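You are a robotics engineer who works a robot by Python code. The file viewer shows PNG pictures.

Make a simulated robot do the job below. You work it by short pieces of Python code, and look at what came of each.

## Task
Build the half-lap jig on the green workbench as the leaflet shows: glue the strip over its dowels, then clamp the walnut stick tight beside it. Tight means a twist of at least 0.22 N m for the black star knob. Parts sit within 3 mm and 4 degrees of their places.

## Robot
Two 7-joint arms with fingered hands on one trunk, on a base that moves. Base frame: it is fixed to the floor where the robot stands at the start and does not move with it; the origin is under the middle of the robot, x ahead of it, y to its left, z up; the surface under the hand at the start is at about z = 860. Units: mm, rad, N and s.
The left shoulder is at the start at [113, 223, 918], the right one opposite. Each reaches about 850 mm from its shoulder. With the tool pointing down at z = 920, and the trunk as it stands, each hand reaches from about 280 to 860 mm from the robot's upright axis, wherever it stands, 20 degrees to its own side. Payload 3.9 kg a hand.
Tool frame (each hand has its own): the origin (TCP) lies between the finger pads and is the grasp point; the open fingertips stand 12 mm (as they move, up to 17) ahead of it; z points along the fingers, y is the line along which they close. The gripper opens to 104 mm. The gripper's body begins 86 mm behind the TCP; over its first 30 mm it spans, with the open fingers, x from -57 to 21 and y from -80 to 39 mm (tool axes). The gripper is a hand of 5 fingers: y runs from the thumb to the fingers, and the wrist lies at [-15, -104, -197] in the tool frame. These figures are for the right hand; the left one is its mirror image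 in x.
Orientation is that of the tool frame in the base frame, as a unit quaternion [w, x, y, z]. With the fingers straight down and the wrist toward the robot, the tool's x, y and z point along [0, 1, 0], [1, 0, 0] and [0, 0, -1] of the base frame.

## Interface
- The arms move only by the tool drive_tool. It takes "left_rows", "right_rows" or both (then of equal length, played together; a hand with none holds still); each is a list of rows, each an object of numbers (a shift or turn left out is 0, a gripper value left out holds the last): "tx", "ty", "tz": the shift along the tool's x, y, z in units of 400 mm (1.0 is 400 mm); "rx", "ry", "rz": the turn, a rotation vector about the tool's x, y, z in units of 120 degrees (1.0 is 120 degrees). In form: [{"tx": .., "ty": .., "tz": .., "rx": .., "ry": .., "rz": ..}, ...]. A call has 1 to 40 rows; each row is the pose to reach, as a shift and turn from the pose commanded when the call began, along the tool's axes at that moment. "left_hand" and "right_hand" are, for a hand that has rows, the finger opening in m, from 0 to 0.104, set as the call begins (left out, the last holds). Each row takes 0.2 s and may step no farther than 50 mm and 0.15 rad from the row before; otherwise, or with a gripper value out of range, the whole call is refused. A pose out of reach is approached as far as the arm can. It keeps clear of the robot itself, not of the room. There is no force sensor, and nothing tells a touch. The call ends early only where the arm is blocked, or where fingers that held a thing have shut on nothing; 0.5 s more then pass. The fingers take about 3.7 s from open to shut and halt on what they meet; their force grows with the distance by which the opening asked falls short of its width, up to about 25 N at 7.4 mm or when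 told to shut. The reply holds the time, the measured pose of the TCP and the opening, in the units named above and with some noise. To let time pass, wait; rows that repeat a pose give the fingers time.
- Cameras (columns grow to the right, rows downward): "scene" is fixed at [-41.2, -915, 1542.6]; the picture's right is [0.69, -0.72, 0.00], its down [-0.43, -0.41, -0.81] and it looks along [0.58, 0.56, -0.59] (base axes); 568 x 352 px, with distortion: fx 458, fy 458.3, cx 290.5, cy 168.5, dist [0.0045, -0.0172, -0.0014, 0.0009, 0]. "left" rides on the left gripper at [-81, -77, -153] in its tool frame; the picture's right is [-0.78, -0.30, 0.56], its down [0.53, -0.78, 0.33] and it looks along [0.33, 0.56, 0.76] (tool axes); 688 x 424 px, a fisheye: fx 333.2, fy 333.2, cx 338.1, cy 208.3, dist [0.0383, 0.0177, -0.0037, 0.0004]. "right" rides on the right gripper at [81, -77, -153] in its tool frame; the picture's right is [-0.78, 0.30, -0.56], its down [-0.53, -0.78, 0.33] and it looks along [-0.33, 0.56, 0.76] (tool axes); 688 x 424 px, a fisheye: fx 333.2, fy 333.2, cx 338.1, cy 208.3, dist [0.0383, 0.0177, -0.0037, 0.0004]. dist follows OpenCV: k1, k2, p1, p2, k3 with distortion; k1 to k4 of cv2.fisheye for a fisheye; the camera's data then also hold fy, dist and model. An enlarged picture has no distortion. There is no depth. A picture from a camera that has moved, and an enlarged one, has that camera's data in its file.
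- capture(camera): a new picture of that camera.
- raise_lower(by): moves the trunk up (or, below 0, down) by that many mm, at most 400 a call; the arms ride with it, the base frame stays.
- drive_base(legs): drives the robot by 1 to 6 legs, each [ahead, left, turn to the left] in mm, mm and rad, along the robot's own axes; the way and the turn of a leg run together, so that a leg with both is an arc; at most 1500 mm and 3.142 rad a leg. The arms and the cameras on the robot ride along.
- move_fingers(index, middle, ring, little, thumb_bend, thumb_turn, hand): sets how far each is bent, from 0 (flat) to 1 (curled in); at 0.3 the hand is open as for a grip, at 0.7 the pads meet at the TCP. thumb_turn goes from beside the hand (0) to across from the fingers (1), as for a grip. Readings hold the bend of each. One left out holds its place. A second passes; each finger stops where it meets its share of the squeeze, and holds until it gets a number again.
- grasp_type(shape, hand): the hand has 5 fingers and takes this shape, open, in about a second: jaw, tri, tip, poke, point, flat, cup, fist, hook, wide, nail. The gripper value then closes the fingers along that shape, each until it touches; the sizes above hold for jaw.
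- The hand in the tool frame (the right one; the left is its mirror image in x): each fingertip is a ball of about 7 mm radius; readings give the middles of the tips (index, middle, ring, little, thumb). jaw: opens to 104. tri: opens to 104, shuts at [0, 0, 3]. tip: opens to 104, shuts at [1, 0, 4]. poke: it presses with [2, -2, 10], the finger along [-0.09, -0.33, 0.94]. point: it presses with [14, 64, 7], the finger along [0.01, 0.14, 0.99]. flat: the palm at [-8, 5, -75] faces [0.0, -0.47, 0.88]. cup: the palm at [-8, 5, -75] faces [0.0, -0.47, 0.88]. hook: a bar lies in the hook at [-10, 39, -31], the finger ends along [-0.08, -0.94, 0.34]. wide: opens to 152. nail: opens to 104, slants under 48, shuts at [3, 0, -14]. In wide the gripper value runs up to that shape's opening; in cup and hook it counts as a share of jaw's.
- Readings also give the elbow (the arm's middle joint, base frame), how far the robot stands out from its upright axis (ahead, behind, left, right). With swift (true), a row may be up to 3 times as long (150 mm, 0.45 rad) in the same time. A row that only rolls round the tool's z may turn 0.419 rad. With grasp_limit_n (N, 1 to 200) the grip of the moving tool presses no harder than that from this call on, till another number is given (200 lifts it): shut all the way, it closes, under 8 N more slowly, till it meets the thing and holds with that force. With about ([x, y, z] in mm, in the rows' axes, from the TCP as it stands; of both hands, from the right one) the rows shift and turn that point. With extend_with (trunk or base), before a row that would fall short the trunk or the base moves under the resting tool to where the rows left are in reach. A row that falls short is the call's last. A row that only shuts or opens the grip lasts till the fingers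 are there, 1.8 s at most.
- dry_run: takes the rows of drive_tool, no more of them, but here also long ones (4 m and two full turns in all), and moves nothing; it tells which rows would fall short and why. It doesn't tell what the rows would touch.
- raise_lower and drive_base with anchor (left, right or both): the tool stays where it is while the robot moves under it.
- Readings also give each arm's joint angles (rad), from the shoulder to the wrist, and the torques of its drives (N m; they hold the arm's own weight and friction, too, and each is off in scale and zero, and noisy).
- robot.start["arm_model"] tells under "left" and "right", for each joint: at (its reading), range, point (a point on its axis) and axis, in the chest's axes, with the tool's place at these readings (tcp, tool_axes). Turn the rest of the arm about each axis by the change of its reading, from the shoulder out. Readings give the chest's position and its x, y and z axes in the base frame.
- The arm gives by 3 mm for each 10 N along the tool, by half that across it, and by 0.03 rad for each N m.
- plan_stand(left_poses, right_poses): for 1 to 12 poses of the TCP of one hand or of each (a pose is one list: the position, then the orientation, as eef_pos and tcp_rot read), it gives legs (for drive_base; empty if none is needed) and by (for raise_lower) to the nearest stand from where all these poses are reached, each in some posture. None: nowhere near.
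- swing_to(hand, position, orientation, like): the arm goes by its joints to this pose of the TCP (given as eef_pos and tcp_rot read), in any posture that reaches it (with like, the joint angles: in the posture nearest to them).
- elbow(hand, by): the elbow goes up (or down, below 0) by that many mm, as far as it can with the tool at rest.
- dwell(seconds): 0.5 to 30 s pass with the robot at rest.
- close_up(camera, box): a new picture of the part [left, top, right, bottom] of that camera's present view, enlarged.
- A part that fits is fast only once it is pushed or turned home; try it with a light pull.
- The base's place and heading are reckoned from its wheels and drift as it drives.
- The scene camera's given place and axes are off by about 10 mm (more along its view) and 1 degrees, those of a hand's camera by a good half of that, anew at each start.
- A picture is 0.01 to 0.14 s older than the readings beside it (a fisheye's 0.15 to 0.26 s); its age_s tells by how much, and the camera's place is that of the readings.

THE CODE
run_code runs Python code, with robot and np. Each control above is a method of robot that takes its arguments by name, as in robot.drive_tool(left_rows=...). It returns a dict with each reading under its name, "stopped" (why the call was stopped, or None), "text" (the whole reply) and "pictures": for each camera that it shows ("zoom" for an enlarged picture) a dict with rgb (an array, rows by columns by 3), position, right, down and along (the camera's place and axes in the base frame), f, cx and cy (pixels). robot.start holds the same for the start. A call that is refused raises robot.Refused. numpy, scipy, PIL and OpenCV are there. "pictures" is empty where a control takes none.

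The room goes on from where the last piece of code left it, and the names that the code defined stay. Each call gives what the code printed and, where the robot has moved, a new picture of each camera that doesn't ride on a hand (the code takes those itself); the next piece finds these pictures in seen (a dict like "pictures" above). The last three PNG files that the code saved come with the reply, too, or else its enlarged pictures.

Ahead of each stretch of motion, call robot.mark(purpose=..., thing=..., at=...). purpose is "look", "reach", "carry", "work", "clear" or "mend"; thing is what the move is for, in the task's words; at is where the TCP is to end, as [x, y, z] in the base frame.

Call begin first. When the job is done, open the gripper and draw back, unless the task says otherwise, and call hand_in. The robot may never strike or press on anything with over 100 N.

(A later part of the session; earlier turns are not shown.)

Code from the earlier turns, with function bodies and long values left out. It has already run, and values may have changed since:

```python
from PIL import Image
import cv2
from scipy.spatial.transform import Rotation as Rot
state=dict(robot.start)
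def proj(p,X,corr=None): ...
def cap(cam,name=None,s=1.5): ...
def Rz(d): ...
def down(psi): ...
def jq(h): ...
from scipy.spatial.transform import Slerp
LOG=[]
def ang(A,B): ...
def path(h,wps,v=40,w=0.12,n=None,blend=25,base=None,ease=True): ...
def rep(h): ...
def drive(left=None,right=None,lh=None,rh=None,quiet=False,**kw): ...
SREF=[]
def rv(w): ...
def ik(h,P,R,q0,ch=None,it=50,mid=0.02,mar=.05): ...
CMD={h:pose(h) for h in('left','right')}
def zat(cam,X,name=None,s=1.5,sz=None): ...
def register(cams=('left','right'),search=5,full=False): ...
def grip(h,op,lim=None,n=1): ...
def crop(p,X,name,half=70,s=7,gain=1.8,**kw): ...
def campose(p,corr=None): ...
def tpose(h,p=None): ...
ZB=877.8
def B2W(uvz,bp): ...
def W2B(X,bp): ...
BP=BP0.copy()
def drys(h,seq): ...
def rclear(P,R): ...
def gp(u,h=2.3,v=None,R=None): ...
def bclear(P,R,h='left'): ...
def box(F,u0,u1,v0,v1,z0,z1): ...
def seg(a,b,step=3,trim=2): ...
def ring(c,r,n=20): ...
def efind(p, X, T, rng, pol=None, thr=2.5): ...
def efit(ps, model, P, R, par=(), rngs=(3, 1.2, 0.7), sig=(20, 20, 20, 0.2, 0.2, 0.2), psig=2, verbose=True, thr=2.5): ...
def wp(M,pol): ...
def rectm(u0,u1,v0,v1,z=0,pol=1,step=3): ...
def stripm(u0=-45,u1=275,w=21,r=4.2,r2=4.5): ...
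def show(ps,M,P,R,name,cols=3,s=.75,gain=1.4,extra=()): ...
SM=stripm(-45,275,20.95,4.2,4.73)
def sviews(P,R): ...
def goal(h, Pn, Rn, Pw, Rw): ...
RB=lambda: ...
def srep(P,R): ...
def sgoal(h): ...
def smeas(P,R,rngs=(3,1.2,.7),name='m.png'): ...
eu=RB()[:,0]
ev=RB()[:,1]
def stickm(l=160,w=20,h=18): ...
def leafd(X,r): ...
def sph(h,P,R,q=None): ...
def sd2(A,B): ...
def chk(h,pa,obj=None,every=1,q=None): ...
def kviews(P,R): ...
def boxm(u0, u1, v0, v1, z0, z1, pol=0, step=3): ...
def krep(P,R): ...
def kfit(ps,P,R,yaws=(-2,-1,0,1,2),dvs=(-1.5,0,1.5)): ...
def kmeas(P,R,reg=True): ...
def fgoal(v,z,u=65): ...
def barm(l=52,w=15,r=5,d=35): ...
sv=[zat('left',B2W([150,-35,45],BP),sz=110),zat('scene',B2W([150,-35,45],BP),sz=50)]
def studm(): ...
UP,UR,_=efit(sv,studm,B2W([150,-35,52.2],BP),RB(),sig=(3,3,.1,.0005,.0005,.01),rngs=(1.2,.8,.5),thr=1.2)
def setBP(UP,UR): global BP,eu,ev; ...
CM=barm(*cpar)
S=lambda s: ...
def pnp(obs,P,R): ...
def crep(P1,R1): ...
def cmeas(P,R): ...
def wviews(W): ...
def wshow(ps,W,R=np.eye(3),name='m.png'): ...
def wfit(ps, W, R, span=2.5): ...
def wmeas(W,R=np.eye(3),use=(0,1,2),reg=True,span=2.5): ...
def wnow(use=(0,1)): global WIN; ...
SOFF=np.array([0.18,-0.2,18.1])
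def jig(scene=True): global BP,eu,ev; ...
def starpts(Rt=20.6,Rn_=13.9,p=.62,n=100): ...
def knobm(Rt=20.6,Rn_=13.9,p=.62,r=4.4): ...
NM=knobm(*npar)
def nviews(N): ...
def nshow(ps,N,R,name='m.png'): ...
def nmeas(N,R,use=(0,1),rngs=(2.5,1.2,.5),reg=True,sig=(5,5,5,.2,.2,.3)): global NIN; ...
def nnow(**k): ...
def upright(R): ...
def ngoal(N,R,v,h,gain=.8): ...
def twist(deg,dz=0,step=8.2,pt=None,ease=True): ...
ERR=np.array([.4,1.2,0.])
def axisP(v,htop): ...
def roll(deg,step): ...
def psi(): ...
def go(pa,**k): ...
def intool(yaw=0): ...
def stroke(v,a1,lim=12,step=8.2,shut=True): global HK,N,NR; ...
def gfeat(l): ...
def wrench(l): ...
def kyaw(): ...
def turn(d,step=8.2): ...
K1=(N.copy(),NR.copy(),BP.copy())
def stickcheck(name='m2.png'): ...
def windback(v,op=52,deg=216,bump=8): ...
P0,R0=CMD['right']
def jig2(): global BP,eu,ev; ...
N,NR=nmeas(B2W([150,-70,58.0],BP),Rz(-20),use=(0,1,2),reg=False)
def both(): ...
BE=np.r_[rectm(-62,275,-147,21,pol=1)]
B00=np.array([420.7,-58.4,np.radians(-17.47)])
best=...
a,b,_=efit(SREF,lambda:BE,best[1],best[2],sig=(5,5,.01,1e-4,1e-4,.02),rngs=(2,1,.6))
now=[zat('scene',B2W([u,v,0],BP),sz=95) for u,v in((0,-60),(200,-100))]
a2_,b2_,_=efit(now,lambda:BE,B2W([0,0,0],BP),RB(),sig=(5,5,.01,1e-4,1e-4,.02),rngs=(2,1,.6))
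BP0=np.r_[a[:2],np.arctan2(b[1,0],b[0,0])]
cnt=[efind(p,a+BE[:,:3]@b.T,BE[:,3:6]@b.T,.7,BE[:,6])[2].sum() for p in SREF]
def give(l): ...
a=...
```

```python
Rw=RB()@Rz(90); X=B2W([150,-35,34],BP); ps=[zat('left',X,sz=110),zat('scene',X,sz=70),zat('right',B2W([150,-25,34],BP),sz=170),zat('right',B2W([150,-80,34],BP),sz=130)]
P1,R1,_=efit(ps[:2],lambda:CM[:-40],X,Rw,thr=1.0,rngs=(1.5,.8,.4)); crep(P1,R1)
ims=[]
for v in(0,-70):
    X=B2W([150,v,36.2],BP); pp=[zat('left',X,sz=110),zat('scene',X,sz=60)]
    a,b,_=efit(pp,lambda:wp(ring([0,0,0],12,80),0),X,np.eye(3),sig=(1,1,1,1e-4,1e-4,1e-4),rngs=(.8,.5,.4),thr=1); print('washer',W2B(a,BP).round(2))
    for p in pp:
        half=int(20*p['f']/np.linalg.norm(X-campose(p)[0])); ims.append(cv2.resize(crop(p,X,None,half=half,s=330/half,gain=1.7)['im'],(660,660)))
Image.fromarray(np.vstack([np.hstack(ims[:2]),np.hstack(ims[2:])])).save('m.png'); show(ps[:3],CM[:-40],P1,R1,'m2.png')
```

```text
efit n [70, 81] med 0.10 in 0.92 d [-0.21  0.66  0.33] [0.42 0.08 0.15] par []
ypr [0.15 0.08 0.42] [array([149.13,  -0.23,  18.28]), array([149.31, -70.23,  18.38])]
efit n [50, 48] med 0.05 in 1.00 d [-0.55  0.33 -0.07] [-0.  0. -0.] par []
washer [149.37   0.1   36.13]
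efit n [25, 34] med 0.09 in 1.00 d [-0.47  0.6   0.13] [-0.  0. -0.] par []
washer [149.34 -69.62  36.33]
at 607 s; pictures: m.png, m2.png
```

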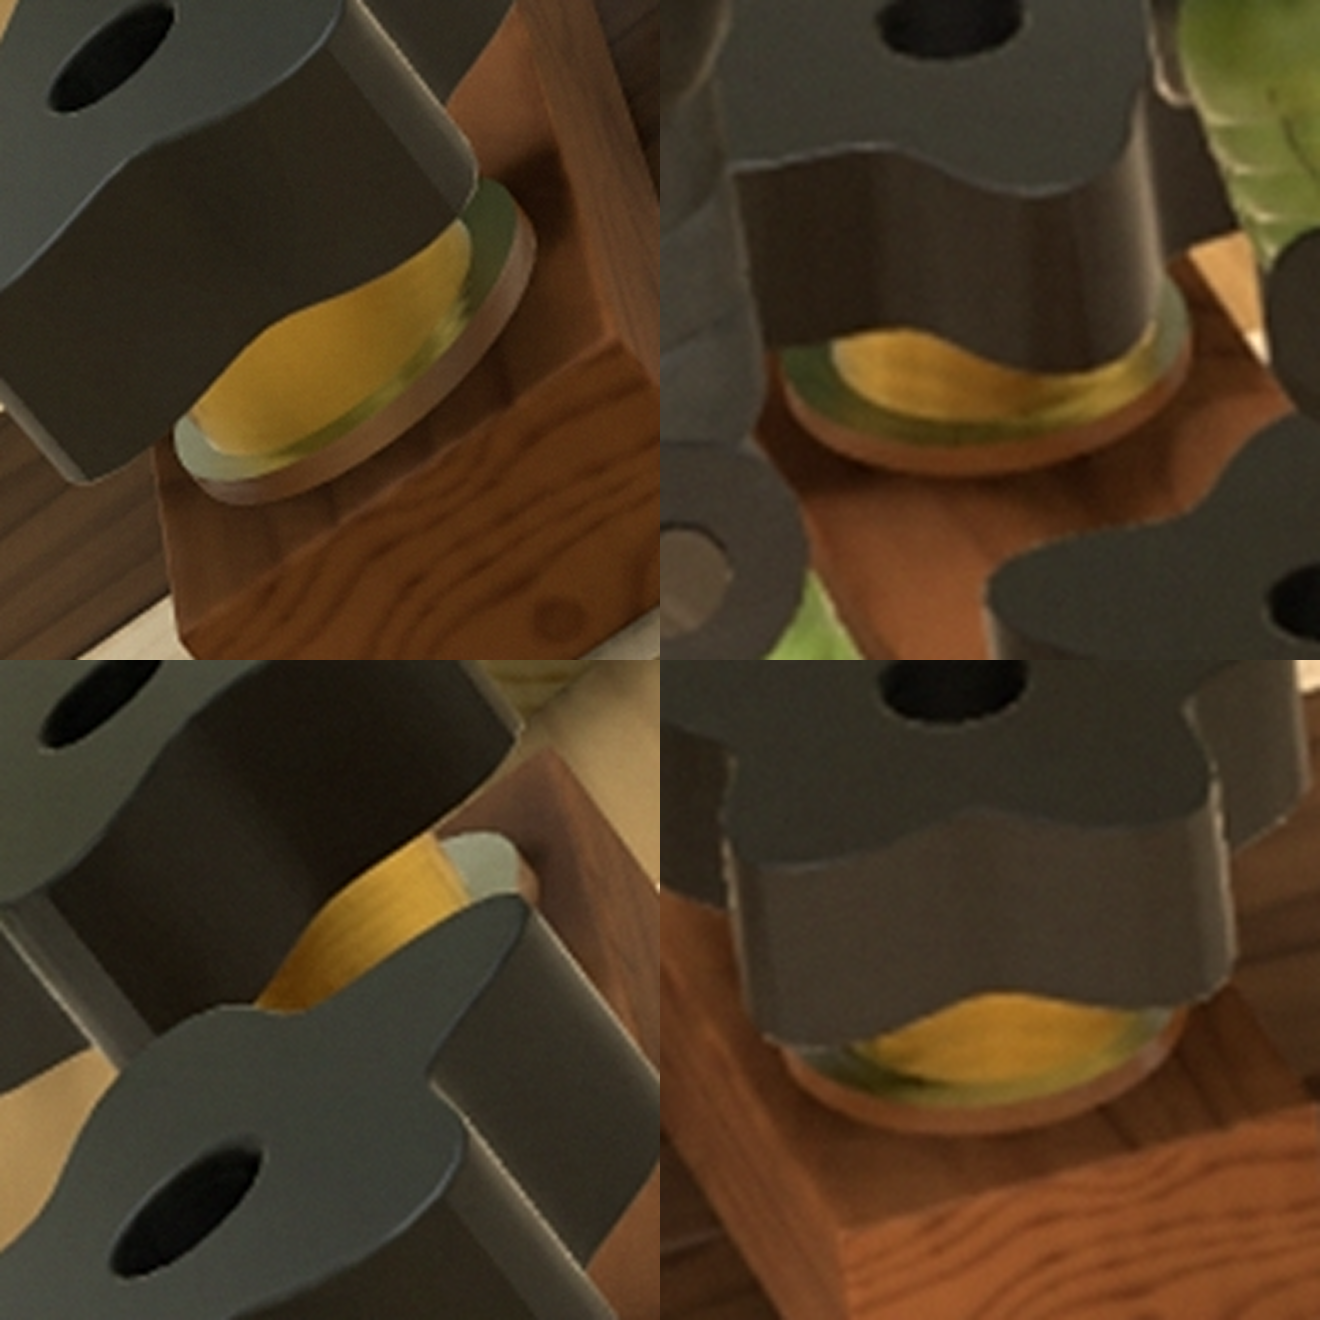

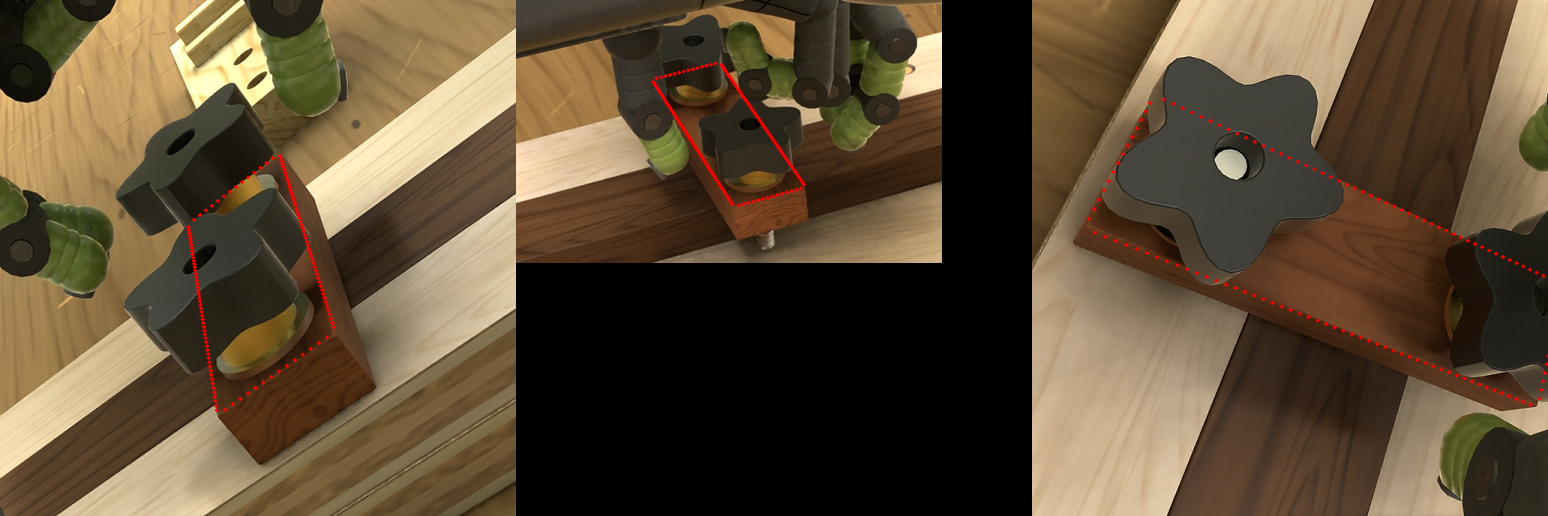

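```python
R00=Rz(np.degrees(BP0[2])); e0u,e0v=R00[:,0],R00[:,1]
BP0s=BP0.copy(); BP0s[:2]+=(B2W([0,0,0],BP)-a2_)[:2]; print(BP0s)
RT=rv(e0u*np.radians(-20))@down(np.degrees(BP0[2])-90); th=np.array([0,-31.3,2.8]); UT=20
def thumbP(v,h,bp=None,u=UT): return B2W([u,v,h],BP0s if bp is None else bp)-RT@th
vnow=W2B(B2W([UT,21,0],BP),BP0s)[1]; print('edge now at v',vnow)
T,Rl=tpose('left'); EL=T-CMD['left'][0]; print(EL)
paL=path('left',[(thumbP(vnow+28,45),RT),(thumbP(vnow+16,10),RT)],v=30,blend=18); chk('left',paL+[(thumbP(28,10),RT)],every=2); print(drys('left',paL+[(thumbP(28,10),RT)]))
ql=ik('left',thumbP(28,10),RT,jq('left'),None,100)[0]; SL=sph('left',thumbP(28,10),RT,ql); print([W2B(thumbP(28,10)+RT@np.array(t),BP0s).round() for t in state['left_fingertips']])
for a in(-28,10,30,52):
    P=B2W([150,-70,55],BP0s); qr=ik('right',P,down(a),jq('right'),None,100)[0]; print(a,round(sd2(SL,sph('right',P,down(a),qr))))
```

```text
[422.834 -55.974  -0.314]
edge now at v 27.688370502260348
[-0.781  4.278  0.861]
0 [647.  24. 928.] q [ 0.6   0.91 -0.53  1.6   2.   -1.37 -1.25] e 0.0 elb 1033 | bot 79 arm 107 leaf 162 other 142 stud 111
2 [601.  10. 930.] q [ 0.51  0.97 -0.51  1.8   1.98 -1.26 -1.16] e 0.0 elb 1034 | bot 117 arm 131 leaf 172 other 103 stud 81
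4 [547.  -6. 932.] q [ 0.41  1.02 -0.51  2.02  1.92 -1.14 -1.05] e 0.0 elb 1038 | bot 156 arm 170 leaf 197 other 63 stud 61
6 [493. -23. 934.] q [ 0.34  1.05 -0.53  2.21  1.82 -1.03 -0.91] e 0.0 elb 1042 | bot 201 arm 215 leaf 231 other 30 stud 57
8 [450. -40. 925.] q [ 0.3   1.04 -0.59  2.34  1.66 -0.95 -0.79] e 0.0 elb 1034 | bot 236 arm 250 leaf 260 other 32 stud 77
10 [447. -48. 901.] q [ 0.27  1.   -0.64  2.3   1.6  -0.93 -0.81] e 0.0 elb 1020 | bot 230 arm 244 leaf 254 other 40 stud 74
11 [442. -63. 901.] q [ 0.3   0.95 -0.68  2.31  1.53 -0.94 -0.75] e 0.0 elb 1008 | bot 233 arm 247 leaf 254 other 29 stud 77
every row is in reach
[array([ 11., -29.,  29.]), array([ 29., -30.,  30.]), array([46., 26., 73.]), array([56., 27., 79.]), array([20., 28., 11.])]
-28 29
10 55
30 71
52 67
at 607 s; pictures: scene
```

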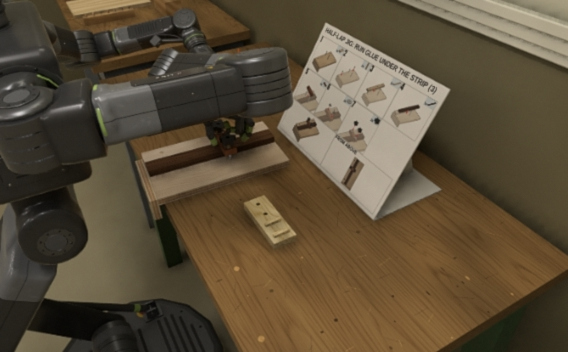

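```python
print(th,UT,RT)
for P,R in paL: print(P.round(1), W2B(P+R@th,BP0s).round(1), W2B(P+R@th,BP).round(1))
print(thumbP(29,10))
cap('scene','s.png',2); cap('left','l.png'); cap('right','r.png')
print(state['left_fingertips'])
```

```text
[  0.  -31.3   2.8] 20 [[ 0.951 -0.29  -0.105]
 [-0.308 -0.894 -0.325]
 [-0.     0.342 -0.94 ]]
[646.7  24.4 928.1] [188.  173.4  36. ] [175.6 178.4  36. ]
[628.2  18.7 928.8] [172.3 162.4  36.8] [160.6 166.3  36.8]
[601.5  10.4 929.9] [149.4 146.3  38. ] [138.9 148.6  38. ]
[574.4   2.1 931. ] [126.2 130.1  39.3] [117.1 130.8  39.3]
[547.4  -6.3 932.1] [103.1 113.9  40.5] [ 95.2 112.9  40.5]
[520.4 -14.6 933.3] [80.  97.7 41.8] [73.3 95.1 41.8]
[493.3 -22.9 934.4] [56.8 81.5 43. ] [51.4 77.2 43. ]
[466.4 -31.3 935.3] [33.8 65.3 44.1] [29.6 59.4 44.1]
[450.  -39.7 924.5] [20.8 52.3 33.4] [17.6 45.5 33.4]
[447.2 -45.7 907.2] [20.  45.8 16.1] [17.2 38.9 16.1]
[446.6 -47.7 901.1] [20.  43.7 10. ] [17.4 36.9 10. ]
[442.028 -61.624 901.136]
[[-8.7, 28.5, 4.3], [9.3, 29.9, 3.5], [25.8, -7.7, -55.8], [36.2, -6.9, -61.9], [-0.2, -31.0, 1.5]]
at 607 s; pictures: s.png, l.png, r.png
```

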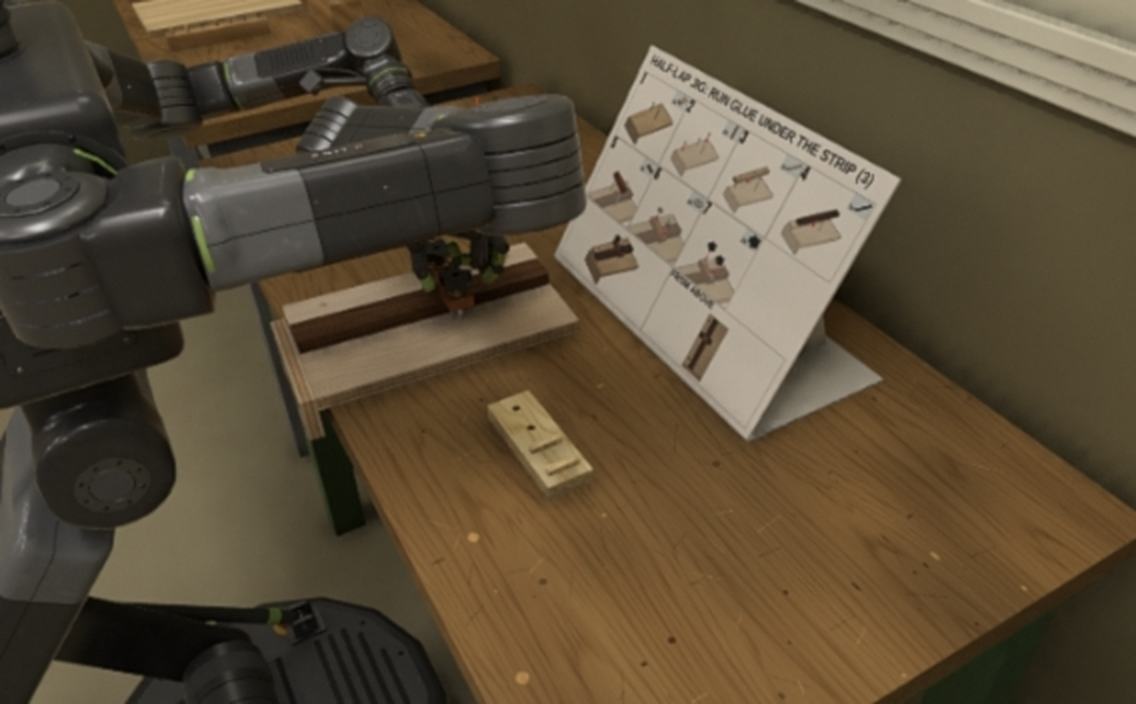

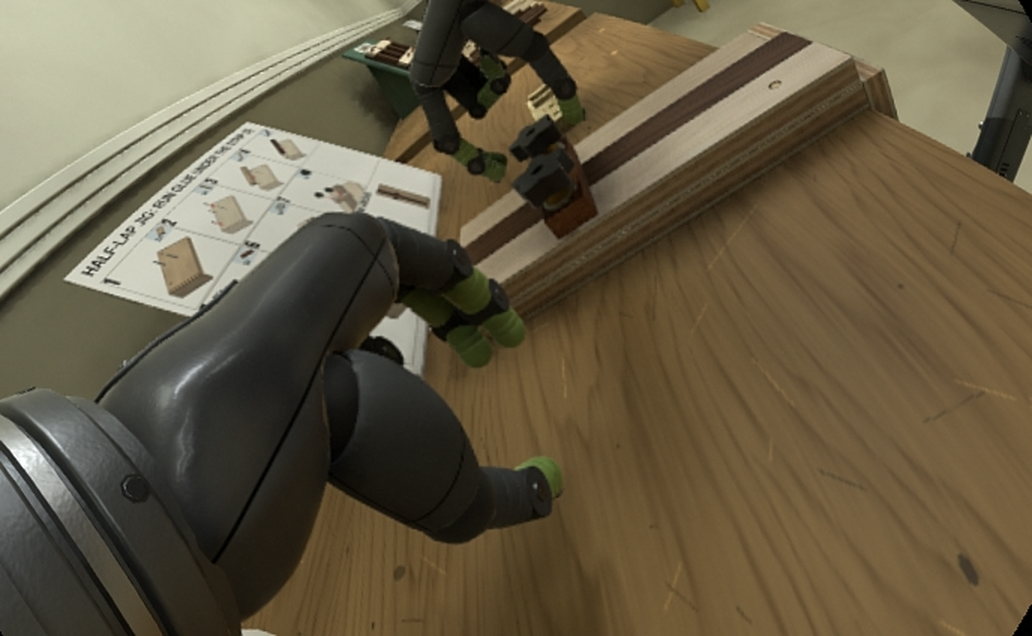

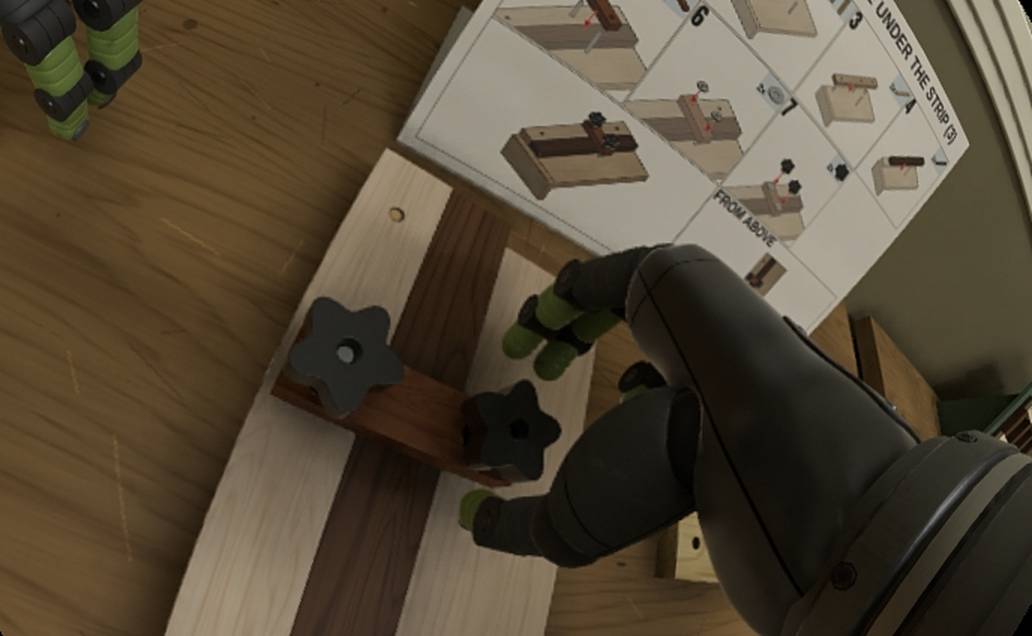

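```python
HK=36.0
a0=psi(); yaw=Rot.from_matrix(NR).as_euler('ZYX',True)[0]; yaw=a0+(yaw-a0+36)%72-36; a1=yaw+72+1.2
Pa=axisP(-70,HK+22); print(a0,a1,Pa,CMD['right'][0])
w=np.array([.4,.8,1,1,1,1,1,1,1,.8,.4]); s=np.cumsum(w)/w.sum(); zb=[.3,.7,1,1,1,1,1,1,.7,.3,0]
paR=[(Pa+[0,0,8*z],down(a0+(a1-a0)*k)) for k,z in zip(s,zb)]
print(np.degrees([ang(a[1],b[1]) for a,b in zip([CMD['right']]+paR,paR)]).round(1), [round(np.linalg.norm(a[0]-b[0]),1) for a,b in zip([CMD['right']]+paR,paR)])
```

```text
-27.97361847928748 53.559711012702465 [ 537.576 -170.708  932.8  ] [ 540.104 -170.865  932.866]
[3.5 6.9 8.7 8.7 8.7 8.7 8.7 8.7 8.7 6.9 3.5] [np.float64(3.4), np.float64(3.2), np.float64(2.4), np.float64(0.0), np.float64(0.0), np.float64(0.0), np.float64(0.0), np.float64(0.0), np.float64(2.4), np.float64(3.2), np.float64(2.4)]
at 607 s; pictures: none, as the robot has not moved
```

```python
x=intool(8)
T,Rr=tpose('right'); print('knob xy by own cam in cmd coords',(CMD['right'][0]+CMD['right'][1]@x).round(1),'ERR',ERR,T-CMD['right'][0]); rep('right')
```

```text
efit n [118] med 0.05 in 0.88 d [-2.48 -0.38  0.04] [ 0.13 -0.01  0.6 ] par []
in tool [-0.7 -2.4 -3.3] yaw 8.6
knob xy by own cam in cmd coords [ 537.6 -170.4  936.2] ERR [0.4 1.2 0. ] [ 0.602  0.565 -0.506]
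right at [ 540.1 -170.7  932.7] err [-0.   0.2 -0.2] rot [ 0.003 -0.001 -0.   ] open 54.5 q [ 1.641  0.223 -1.854  2.084  0.909 -1.627  2.103] t 607.4
at 607 s; pictures: 3704_zoom.png
```

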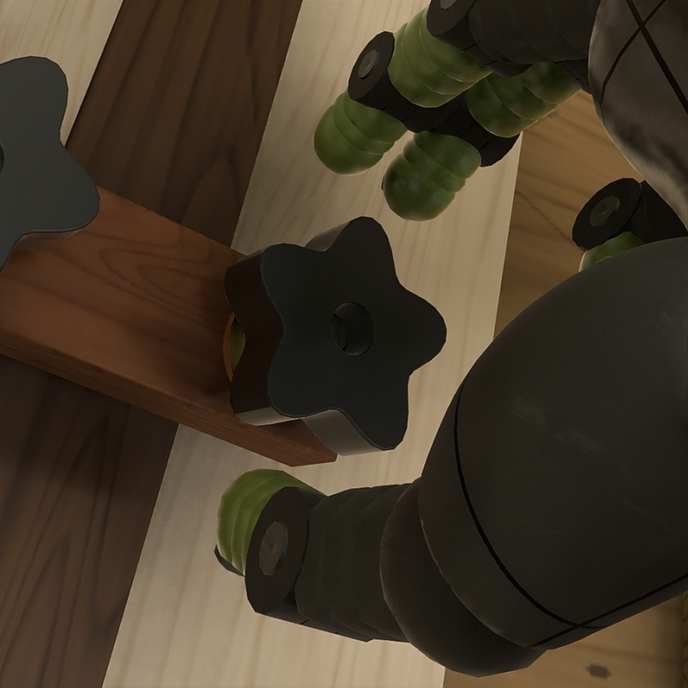

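```python
w=np.array([.4,.8,1,1,1,1,1,1,1,1,.8,.4]); s=np.cumsum(w)/w.sum(); zb=[.3,.7,1,1,1,1,1,1,1,.7,.3,0]
Pa=np.array([537.6,-170.5,932.8])
paR=[(Pa+[0,0,8*z],down(a0+(a1-a0)*k)) for k,z in zip(s,zb)]
L0=[CMD['left']]+paL; tt=np.linspace(0,11,13)[1:]; PP=np.array([x[0] for x in L0]); sl=Slerp(np.arange(12),Rot.from_matrix([x[1] for x in L0]))
paL2=[(np.array([np.interp(t,np.arange(12),PP[:,k]) for k in range(3)]),sl([t]).as_matrix()[0]) for t in tt]
robot.mark(purpose='reach',thing='black star knob 2, with the other thumb bracing the jig',at=[float(v) for v in Pa])
r=drive(left=paL2,right=paR)
x=intool(0)
cap('scene','s.png',2); cap('left','l.png'); cap('right','r.png')
```

```text
left at [444.1 -42.6 901.8] err [-2.5  5.1  0.7] rot [ 0.005  0.001 -0.003] open 47.0 q [ 0.271  1.03  -0.642  2.311  1.63  -0.916 -0.829] t 610.9
right at [ 537.7 -170.5  931.9] err [ 0.1  0.  -0.9] rot [-0.002  0.001 -0.001] open 54.5 q [ 1.885  0.482 -2.15   2.018  1.349 -0.447  0.412] t 610.9
efit n [115] med 0.09 in 0.83 d [ 1.64 -0.05  0.13] [ 0.23  0.05 -0.89] par []
in tool [-0.   1.6 -3.4] yaw -0.9
at 611 s; pictures: scene, s.png, l.png, r.png
```

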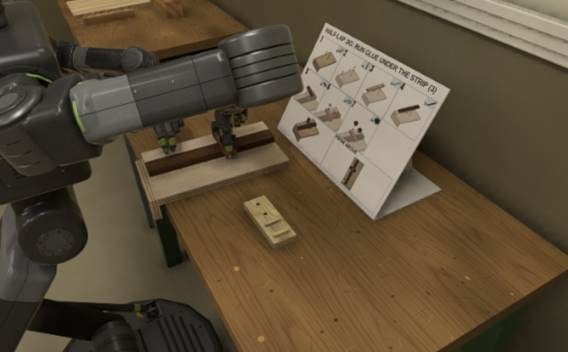

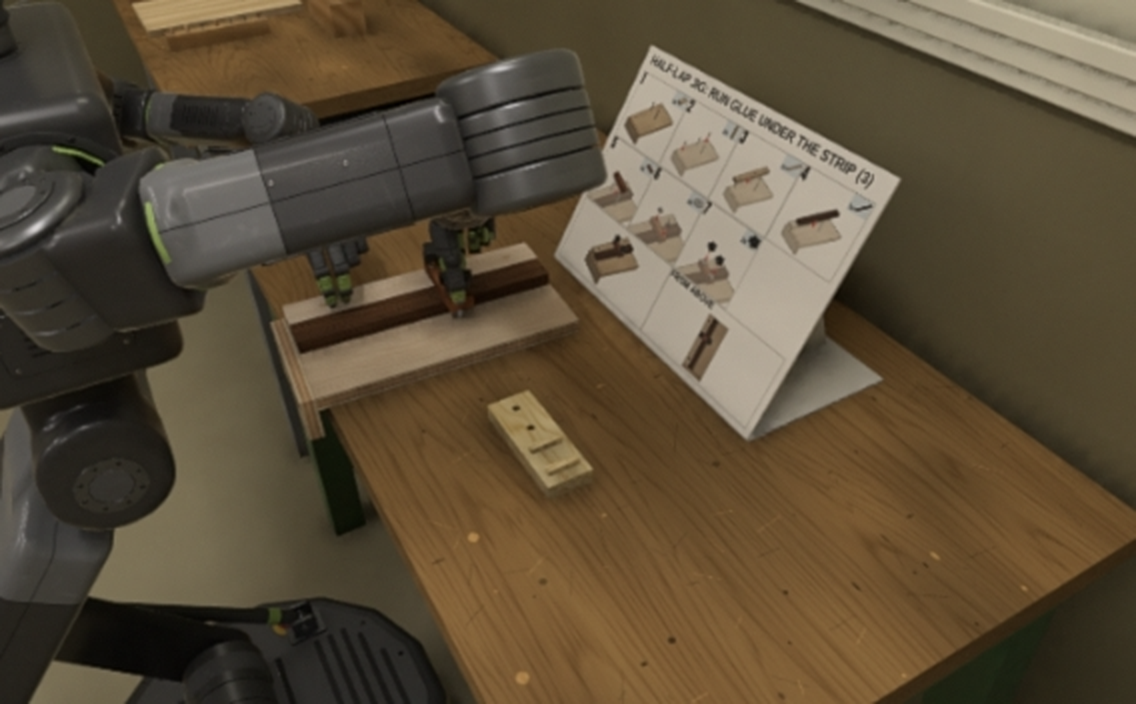

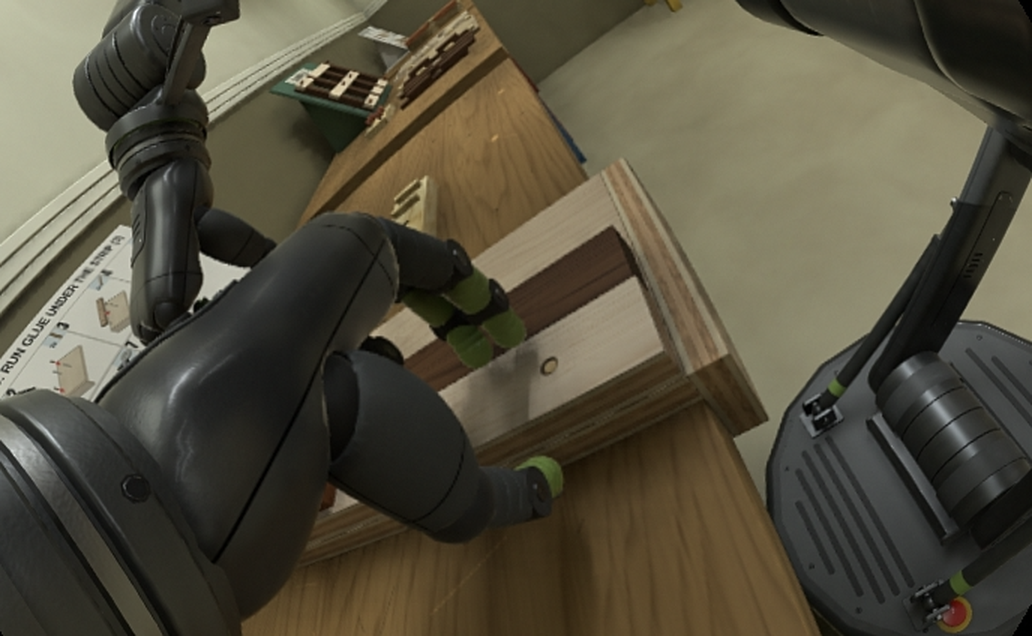

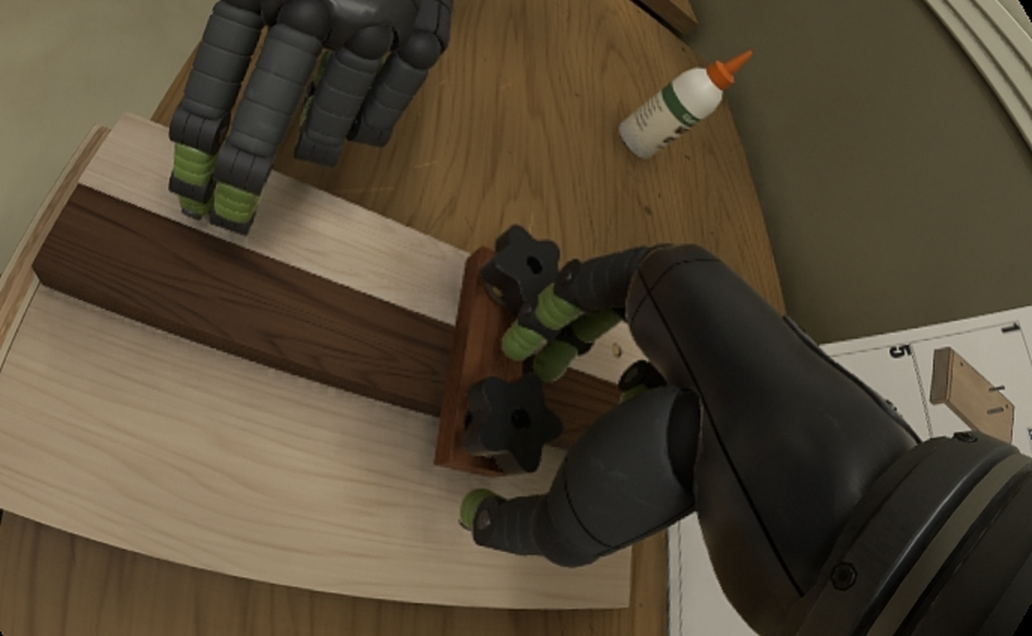

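```python
register()
T,Rt=tpose('left'); EL=T-CMD['left'][0]; print('EL',EL.round(1))
ft=np.array(state['left_fingertips'])
for f in ft: print(W2B(T+Rt@f,BP).round(1),W2B(T+Rt@f,BP0s).round(1))
T,Rr=tpose('right'); print('right',T,T-CMD['right'][0],W2B(T,BP).round(1))
print(B2W([150,-70,55],BP0s),B2W([150,-70,55],BP))
p=zat('left',B2W([20,25,10],BP),'z.png',sz=150)
```

```text
[10, 15, 0, 6, 5, 0, 1]
('left', 610.9) 25 med 0.10 bad 0 vs tcp [0.3 1.8 1.2] vs cam [-0.2  2.1  0.9] [-0.7 -0.7  0.7]
('right', 610.9) 12 med 0.05 bad 0 vs tcp [ 0.1  0.1 -0.4] vs cam [-0.1 -1.2  0.6] [ 0.6 -0.8  1.2]
EL [-2.2  6.8  1.9]
[  8.1 -14.9  30.8] [ 7.  -7.2 30.8]
[ 26.2 -14.7  32. ] [25.  -8.3 32. ]
[38.8 41.7 75.1] [41.7 47.  75.1]
[49.1 43.8 81.1] [52.1 48.3 81.1]
[12.6 42.5 13.3] [15.7 49.7 13.3]
right [ 537.833 -170.356  931.486] [ 0.233  0.144 -1.314] [150.2 -70.8  53.7]
[ 543.936 -168.821  932.8  ] [ 537.976 -169.508  932.8  ]
at 611 s; pictures: z.png
```

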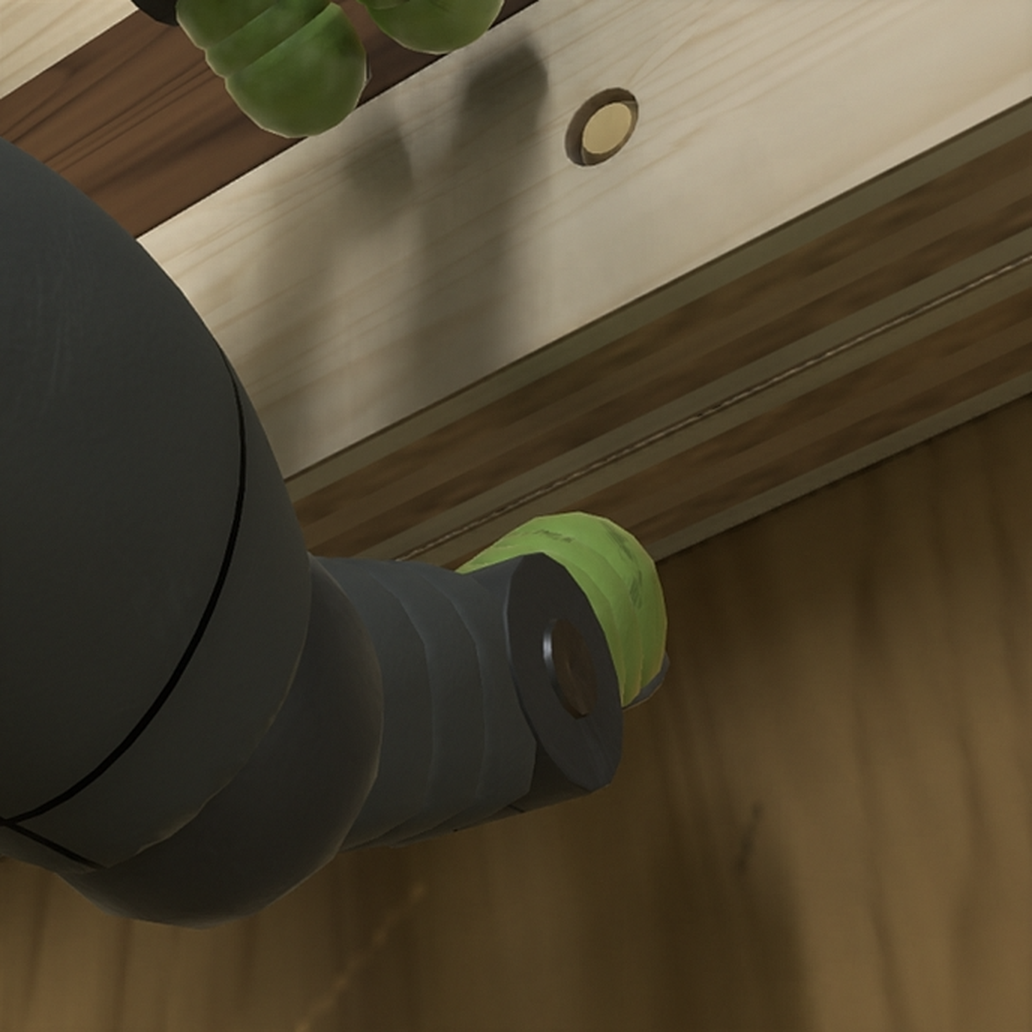

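```python
P0,R0=CMD['left']; PL1=P0-e0v*13+[0,0,-2]
robot.mark(purpose='work',thing='black star knob 2 (snug it while the left thumb braces and squares the jig)',at=[543,-169.5,932.8])
pl=path('left',[(PL1,R0)],n=6,blend=0)
r=drive(left=pl,right=[CMD['right']]*6,rh=0,grasp_limit_n=25)
x=intool(0); print(state['right_fingertips']); print(wrench(LOG[-1]))
```

```text
left at [438.9 -55.9 900.2] err [-3.6  4.1  1.1] rot [ 0.005  0.003 -0.003] open 47.2 q [ 0.295  0.979 -0.677  2.309  1.566 -0.927 -0.778] t 612.6
right at [ 537.8 -170.4  931.5] err [ 0.2  0.1 -1.3] rot [-0.002  0.001 -0.001] open 27.6 q [ 1.883  0.482 -2.15   2.018  1.349 -0.447  0.412] t 612.6
efit n [106] med 0.09 in 0.81 d [ 2.59 -0.65 -0.63] [ 0.12  0.11 -0.87] par []
in tool [-0.6  2.6 -2.7] yaw -0.9
[[8.9, 22.2, 3.3], [-9.3, 22.5, 4.3], [-25.0, -7.4, -57.2], [-37.2, -7.5, -63.4], [0.0, -18.7, 2.5]]
(array([ 0.612,  0.39 , -0.974,  0.012, -0.015, -0.076]), np.float64(0.06614106596771237))
at 613 s; pictures: scene, 3727_zoom.png
```

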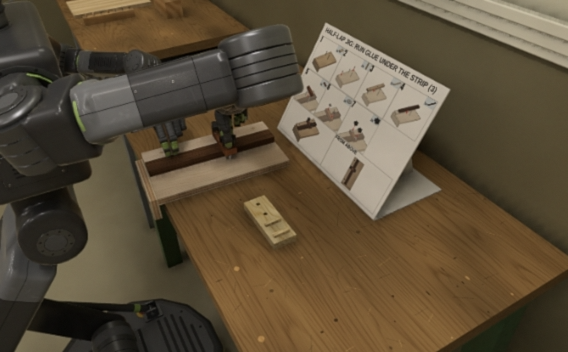

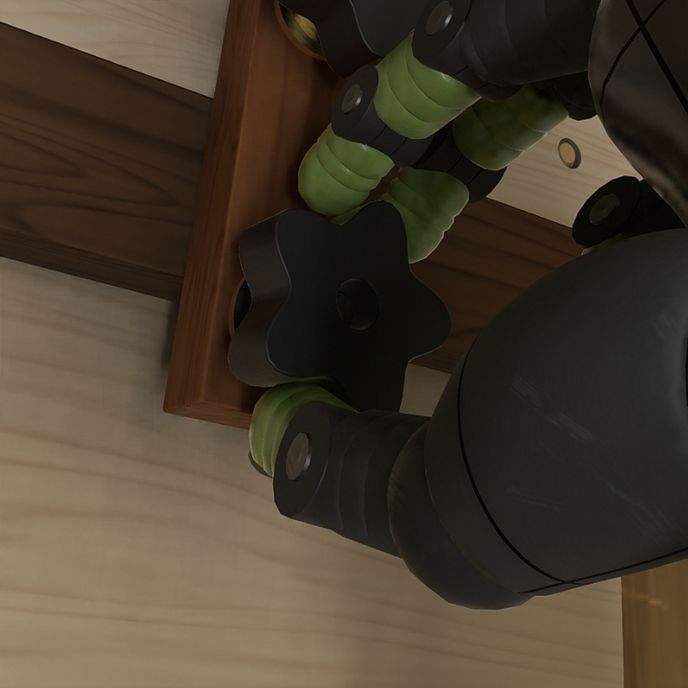

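```python
PIV=np.r_[np.clip(x,-2.5,2.5)[:2],0]
T,Rr=tpose('right'); Kn=T+Rr@x; dK=B2W([149.3,-70,55],BP0s)-Kn; dK[2]=0; print(Kn,dK)
dK=np.r_[np.clip(dK[0],4,5.5),np.clip(dK[1],-1,1),0]
P0,R0=CMD['right']; A=P0+R0@PIV; ks=[.12,.35,.62,.87,1]
pr=[(A-Rz(-12*k)@R0@PIV+dK*k,Rz(-12*k)@R0) for k in ks]
PL,RL=CMD['left']; pl=[(PL+(-e0v*7.0+e0u*1)*k,RL) for k in ks]
r=drive(left=pl+[pl[-1]],right=pr+[pr[-1]])
w_,s_=wrench(LOG[-1]); x,y=kyaw(); print('psi %.1f knob %.1f lag %.1f'%(psi(),psi()+y,y),x.round(1),w_.round(2),give(LOG[-1]))
BPk=BP.copy()
cap('right','r.png'); cap('left','l.png')
```

```text
[ 540.031 -168.006  933.739] [ 3.239 -0.599  0.   ]
left at [439.2 -61.9 899. ] err [-2.1  5.1 -0.1] rot [ 0.009 -0.003 -0.006] open 47.3 q [ 0.311  0.958 -0.689  2.307  1.538 -0.939 -0.754] t 614.3
right at [ 537.9 -170.1  930.6] err [-3.4  0.5 -2.2] rot [0.004 0.005 0.014] open 22.1 q [ 1.812  0.51  -2.065  2.073  1.065 -0.606  0.803] t 614.3
psi 41.6 knob 52.4 lag 10.9 [-3.   2.5 -2.8] [ 4.68 -0.41  4.25  0.03 -0.   -0.18] (array([ 0.001,  0.006, -0.014]), array([ 2.668, -2.185,  2.2  ]))
at 614 s; pictures: scene, r.png, l.png
```

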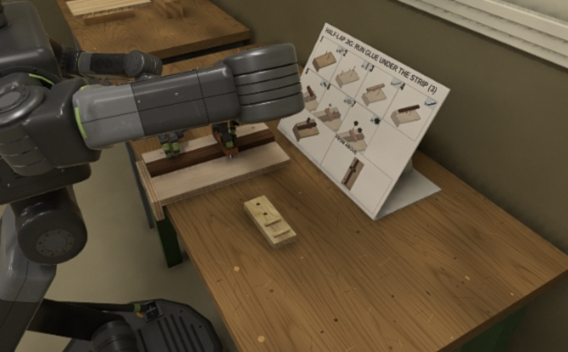

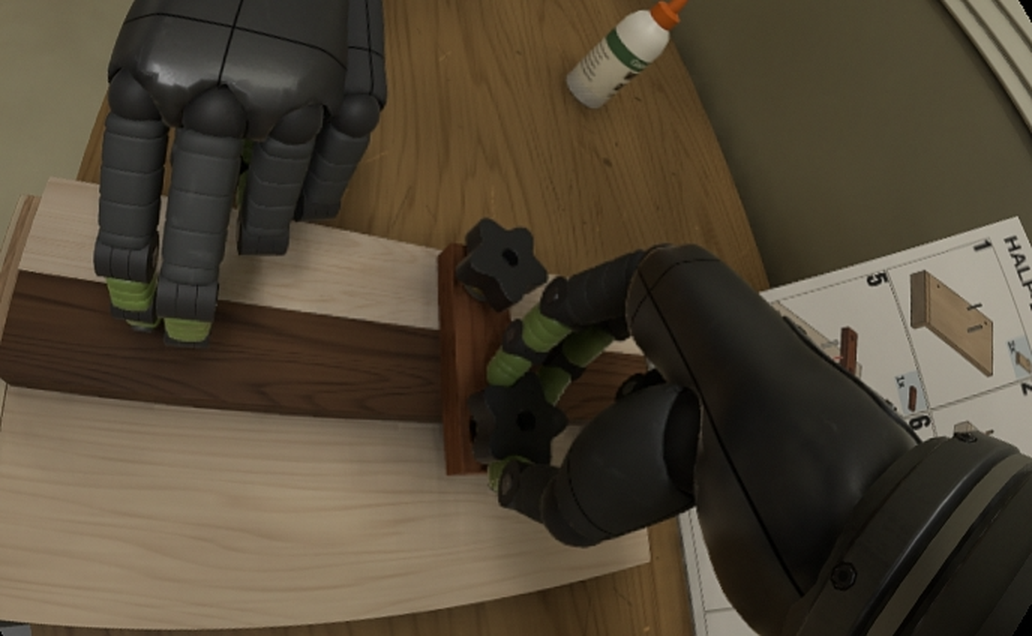

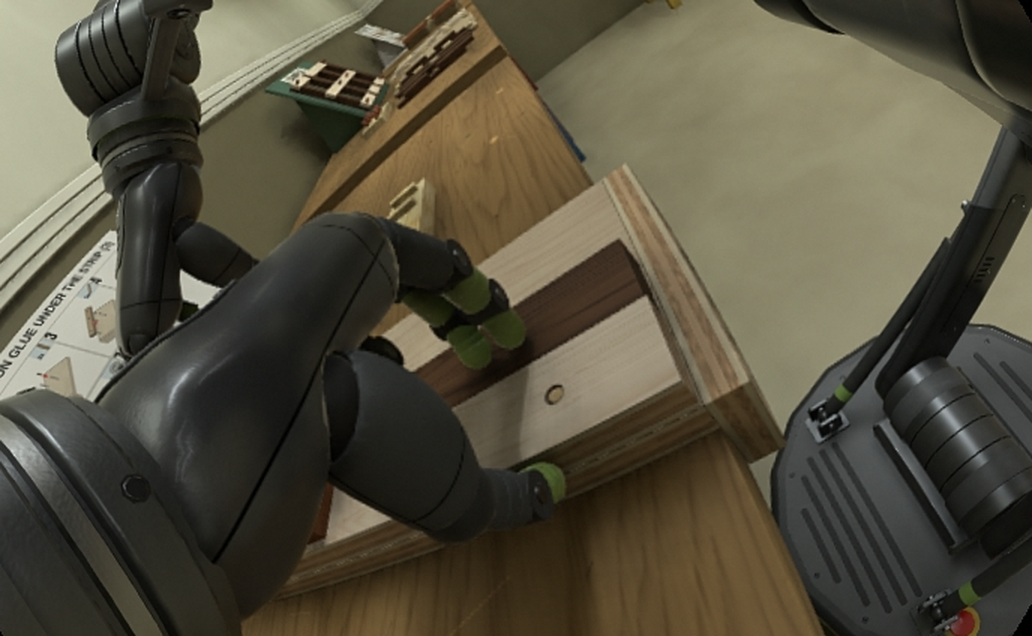

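```python
def jig3(ys=np.arange(-1,5.1,.5),cams=('right',),us=(-10,90,200)):
    global BP,eu,ev
    sp=[zat(c,B2W([u,0,18],BP),sz=150) for c in cams for u in us]+[zat('scene',B2W([u,-20,18],BP),sz=70) for u in(0,240)]; best=None; c=B2W([150,-70,18.1],BP)
    for y in ys:
        for du in(-3,-1.5,0,1.5,3):
            for dv in(-3,-1.5,0,1.5,3):
                R=Rz(y)@RB(); P=c+Rz(y)@(B2W(SOFF,BP)-c)+eu*du+ev*dv; M=SM[::2]; n=sum(efind(p,P+M[:,:3]@R.T,M[:,3:6]@R.T,1.2,M[:,6])[2].sum() for p in sp)
                if best is None or n>best[0]: best=(n,P,R)
    a,b,_=efit(sp,lambda:SM,best[1],best[2],sig=(5,5,.2,.0005,.0005,.02),rngs=(2,1,.6)); y=np.arctan2(b[1,0],b[0,0]); print('board turned',np.degrees(y-BP[2]))
    BP=np.r_[(a-Rz(np.degrees(y))@SOFF)[:2],y]; eu,ev=RB()[:,0],RB()[:,1]; print(BP[:2],np.degrees(y),'vs orig',np.degrees(y-BP0s[2]),W2B(B2W([150,-70,0],BP),BP0s).round(1))
register(); jig3()
T,Rt=tpose('left'); ft=np.array(state['left_fingertips']); print(ft)
for f in ft: print(W2B(T+Rt@f,BP).round(1),W2B(T+Rt@f,BP0s).round(1))
cap('scene','s.png',2)
```

```text
[16, 18, 0, 2, 3, 0, 1]
('left', 614.3) 34 med 0.11 bad 0 vs tcp [0.2 1.9 1. ] vs cam [-0.7  1.4  0.6] [ 1.2 -0.9  1.7]
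('right', 614.3) 6 med 0.03 bad 0 vs tcp [-0.1  0.4  0.3] vs cam [-1.7 -0.5  0.3] [ 0.2 -0.4  0.2]
efit n [17, 59, 25, 103, 77] med 0.06 in 0.86 d [-0.87  0.19 -0.81] [ 0.05 -0.11  0.15] par []
board turned 1.154005671706427
[425.302 -50.802] -20.96311555351161 vs orig -3.0008195985048385 [146.9 -72.1   0. ]
[[ -8.7  28.5   4.3]
 [  9.3  29.9   3.5]
 [ 25.8  -7.7 -55.8]
 [ 36.2  -6.9 -61.9]
 [  0.3 -32.3   3.1]]
[  9.2 -32.2  27.6] [  8.2 -27.   27.6]
[ 27.2 -32.4  28.8] [ 26.2 -28.1  28.8]
[40.9 23.5 72.3] [42.9 27.  72.3]
[51.2 25.3 78.3] [53.3 28.2 78.3]
[15.4 25.9  8.5] [17.4 30.8  8.5]
at 614 s; pictures: s.png
```

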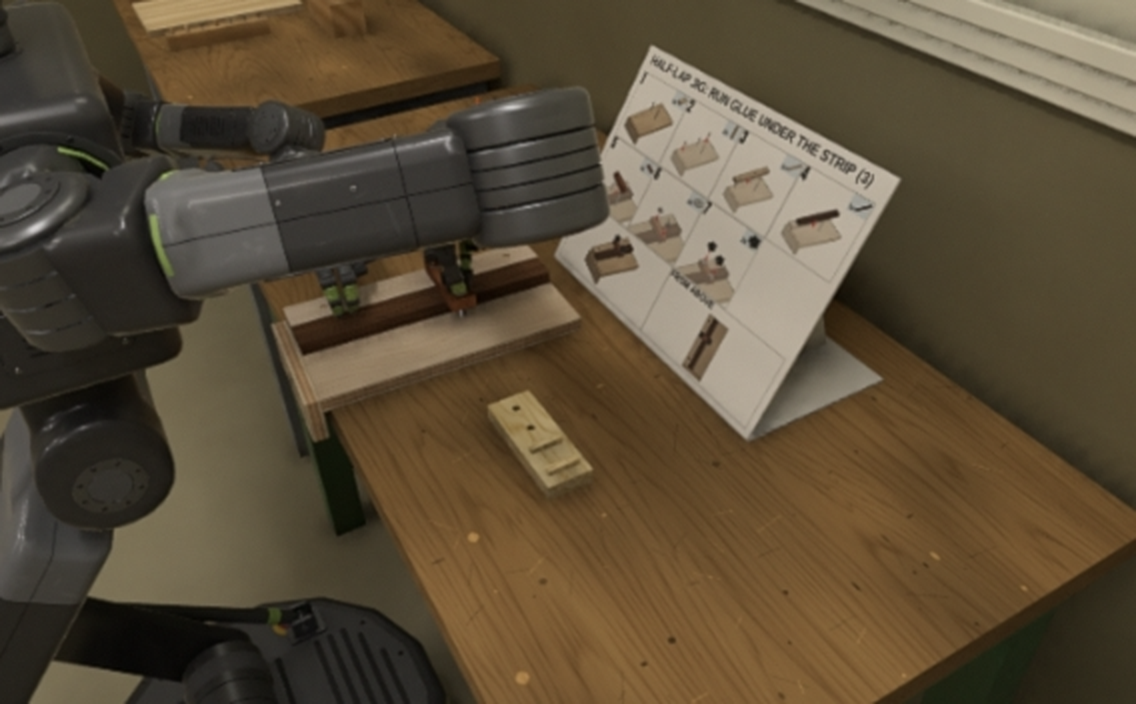

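```python
PIV=np.r_[np.clip(x,-2.5,2.5)[:2],0]
P0,R0=CMD['right']; A=P0+R0@PIV; ks=[.15,.45,.8,1]; dK=e0v*1.5
pr=[(A-Rz(-13*k)@R0@PIV+dK*k,Rz(-13*k)@R0) for k in ks]
PL,RL=CMD['left']; pl=[(PL+(-e0v*6.0+np.array([0,0,1.5]))*k,RL) for k in ks]
r=drive(left=pl+[pl[-1]],right=pr+[pr[-1]])
w_,s_=wrench(LOG[-1]); x,y=kyaw(); print('psi %.1f knob %.1f lag %.1f'%(psi(),psi()+y,y),x.round(1),w_.round(2),give(LOG[-1]))
register(); jig3(np.arange(-1,4.1,.5))
T,Rt=tpose('left'); ft=np.array(state['left_fingertips']); print(ft[-1])
for f in ft[[0,1,4]]: print(W2B(T+Rt@f,BP).round(1),W2B(T+Rt@f,BP0s).round(1))
cap('right','r.png'); cap('left','l.png')
```

```text
left at [438.3 -66.6 900.4] err [-1.2  6.1 -0.2] rot [ 0.007  0.    -0.003] open 45.5 q [ 0.319  0.942 -0.698  2.307  1.52  -0.944 -0.733] t 615.9
right at [ 540.  -170.2  929.9] err [-1.9 -1.8 -2.9] rot [0.    0.    0.009] open 21.3 q [ 1.752  0.496 -1.995  2.122  0.881 -0.819  1.136] t 615.9
psi 28.6 knob 45.3 lag 16.7 [-3.8  1.9 -4.1] [ 1.92  5.52  2.18  0.03  0.   -0.37] (array([ 0.   ,  0.   , -0.009]), array([-0.642, -2.52 ,  2.9  ]))
[16, 23, 0, 3, 0, 1, 4]
('left', 615.9) 39 med 0.10 bad 0 vs tcp [0.5 1.8 0. ] vs cam [-0.3  2.6  1.4] [ 0.1 -1.   0.9]
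('right', 615.9) 8 med 0.04 bad 0 vs tcp [0.5 0.5 0.6] vs cam [-0.2  0.9 -0.3] [ 1.1 -0.   2.3]
efit n [18, 51, 49, 105, 19] med 0.04 in 0.97 d [ 1.24  1.1  -0.65] [ 0.03 -0.05 -0.14] par []
board turned 2.3611619160843293
[424.008 -57.756] -18.60195363742728 vs orig -0.6396576824205092 [150.9 -73.    0. ]
[ -0.5 -31.5   2.8]
[  7.8 -30.4  28. ] [  9.2 -31.8  28. ]
[ 25.9 -31.3  29.2] [ 27.2 -32.9  29.2]
[15.5 26.8  9.5] [17.5 25.3  9.5]
at 616 s; pictures: scene, r.png, l.png
```

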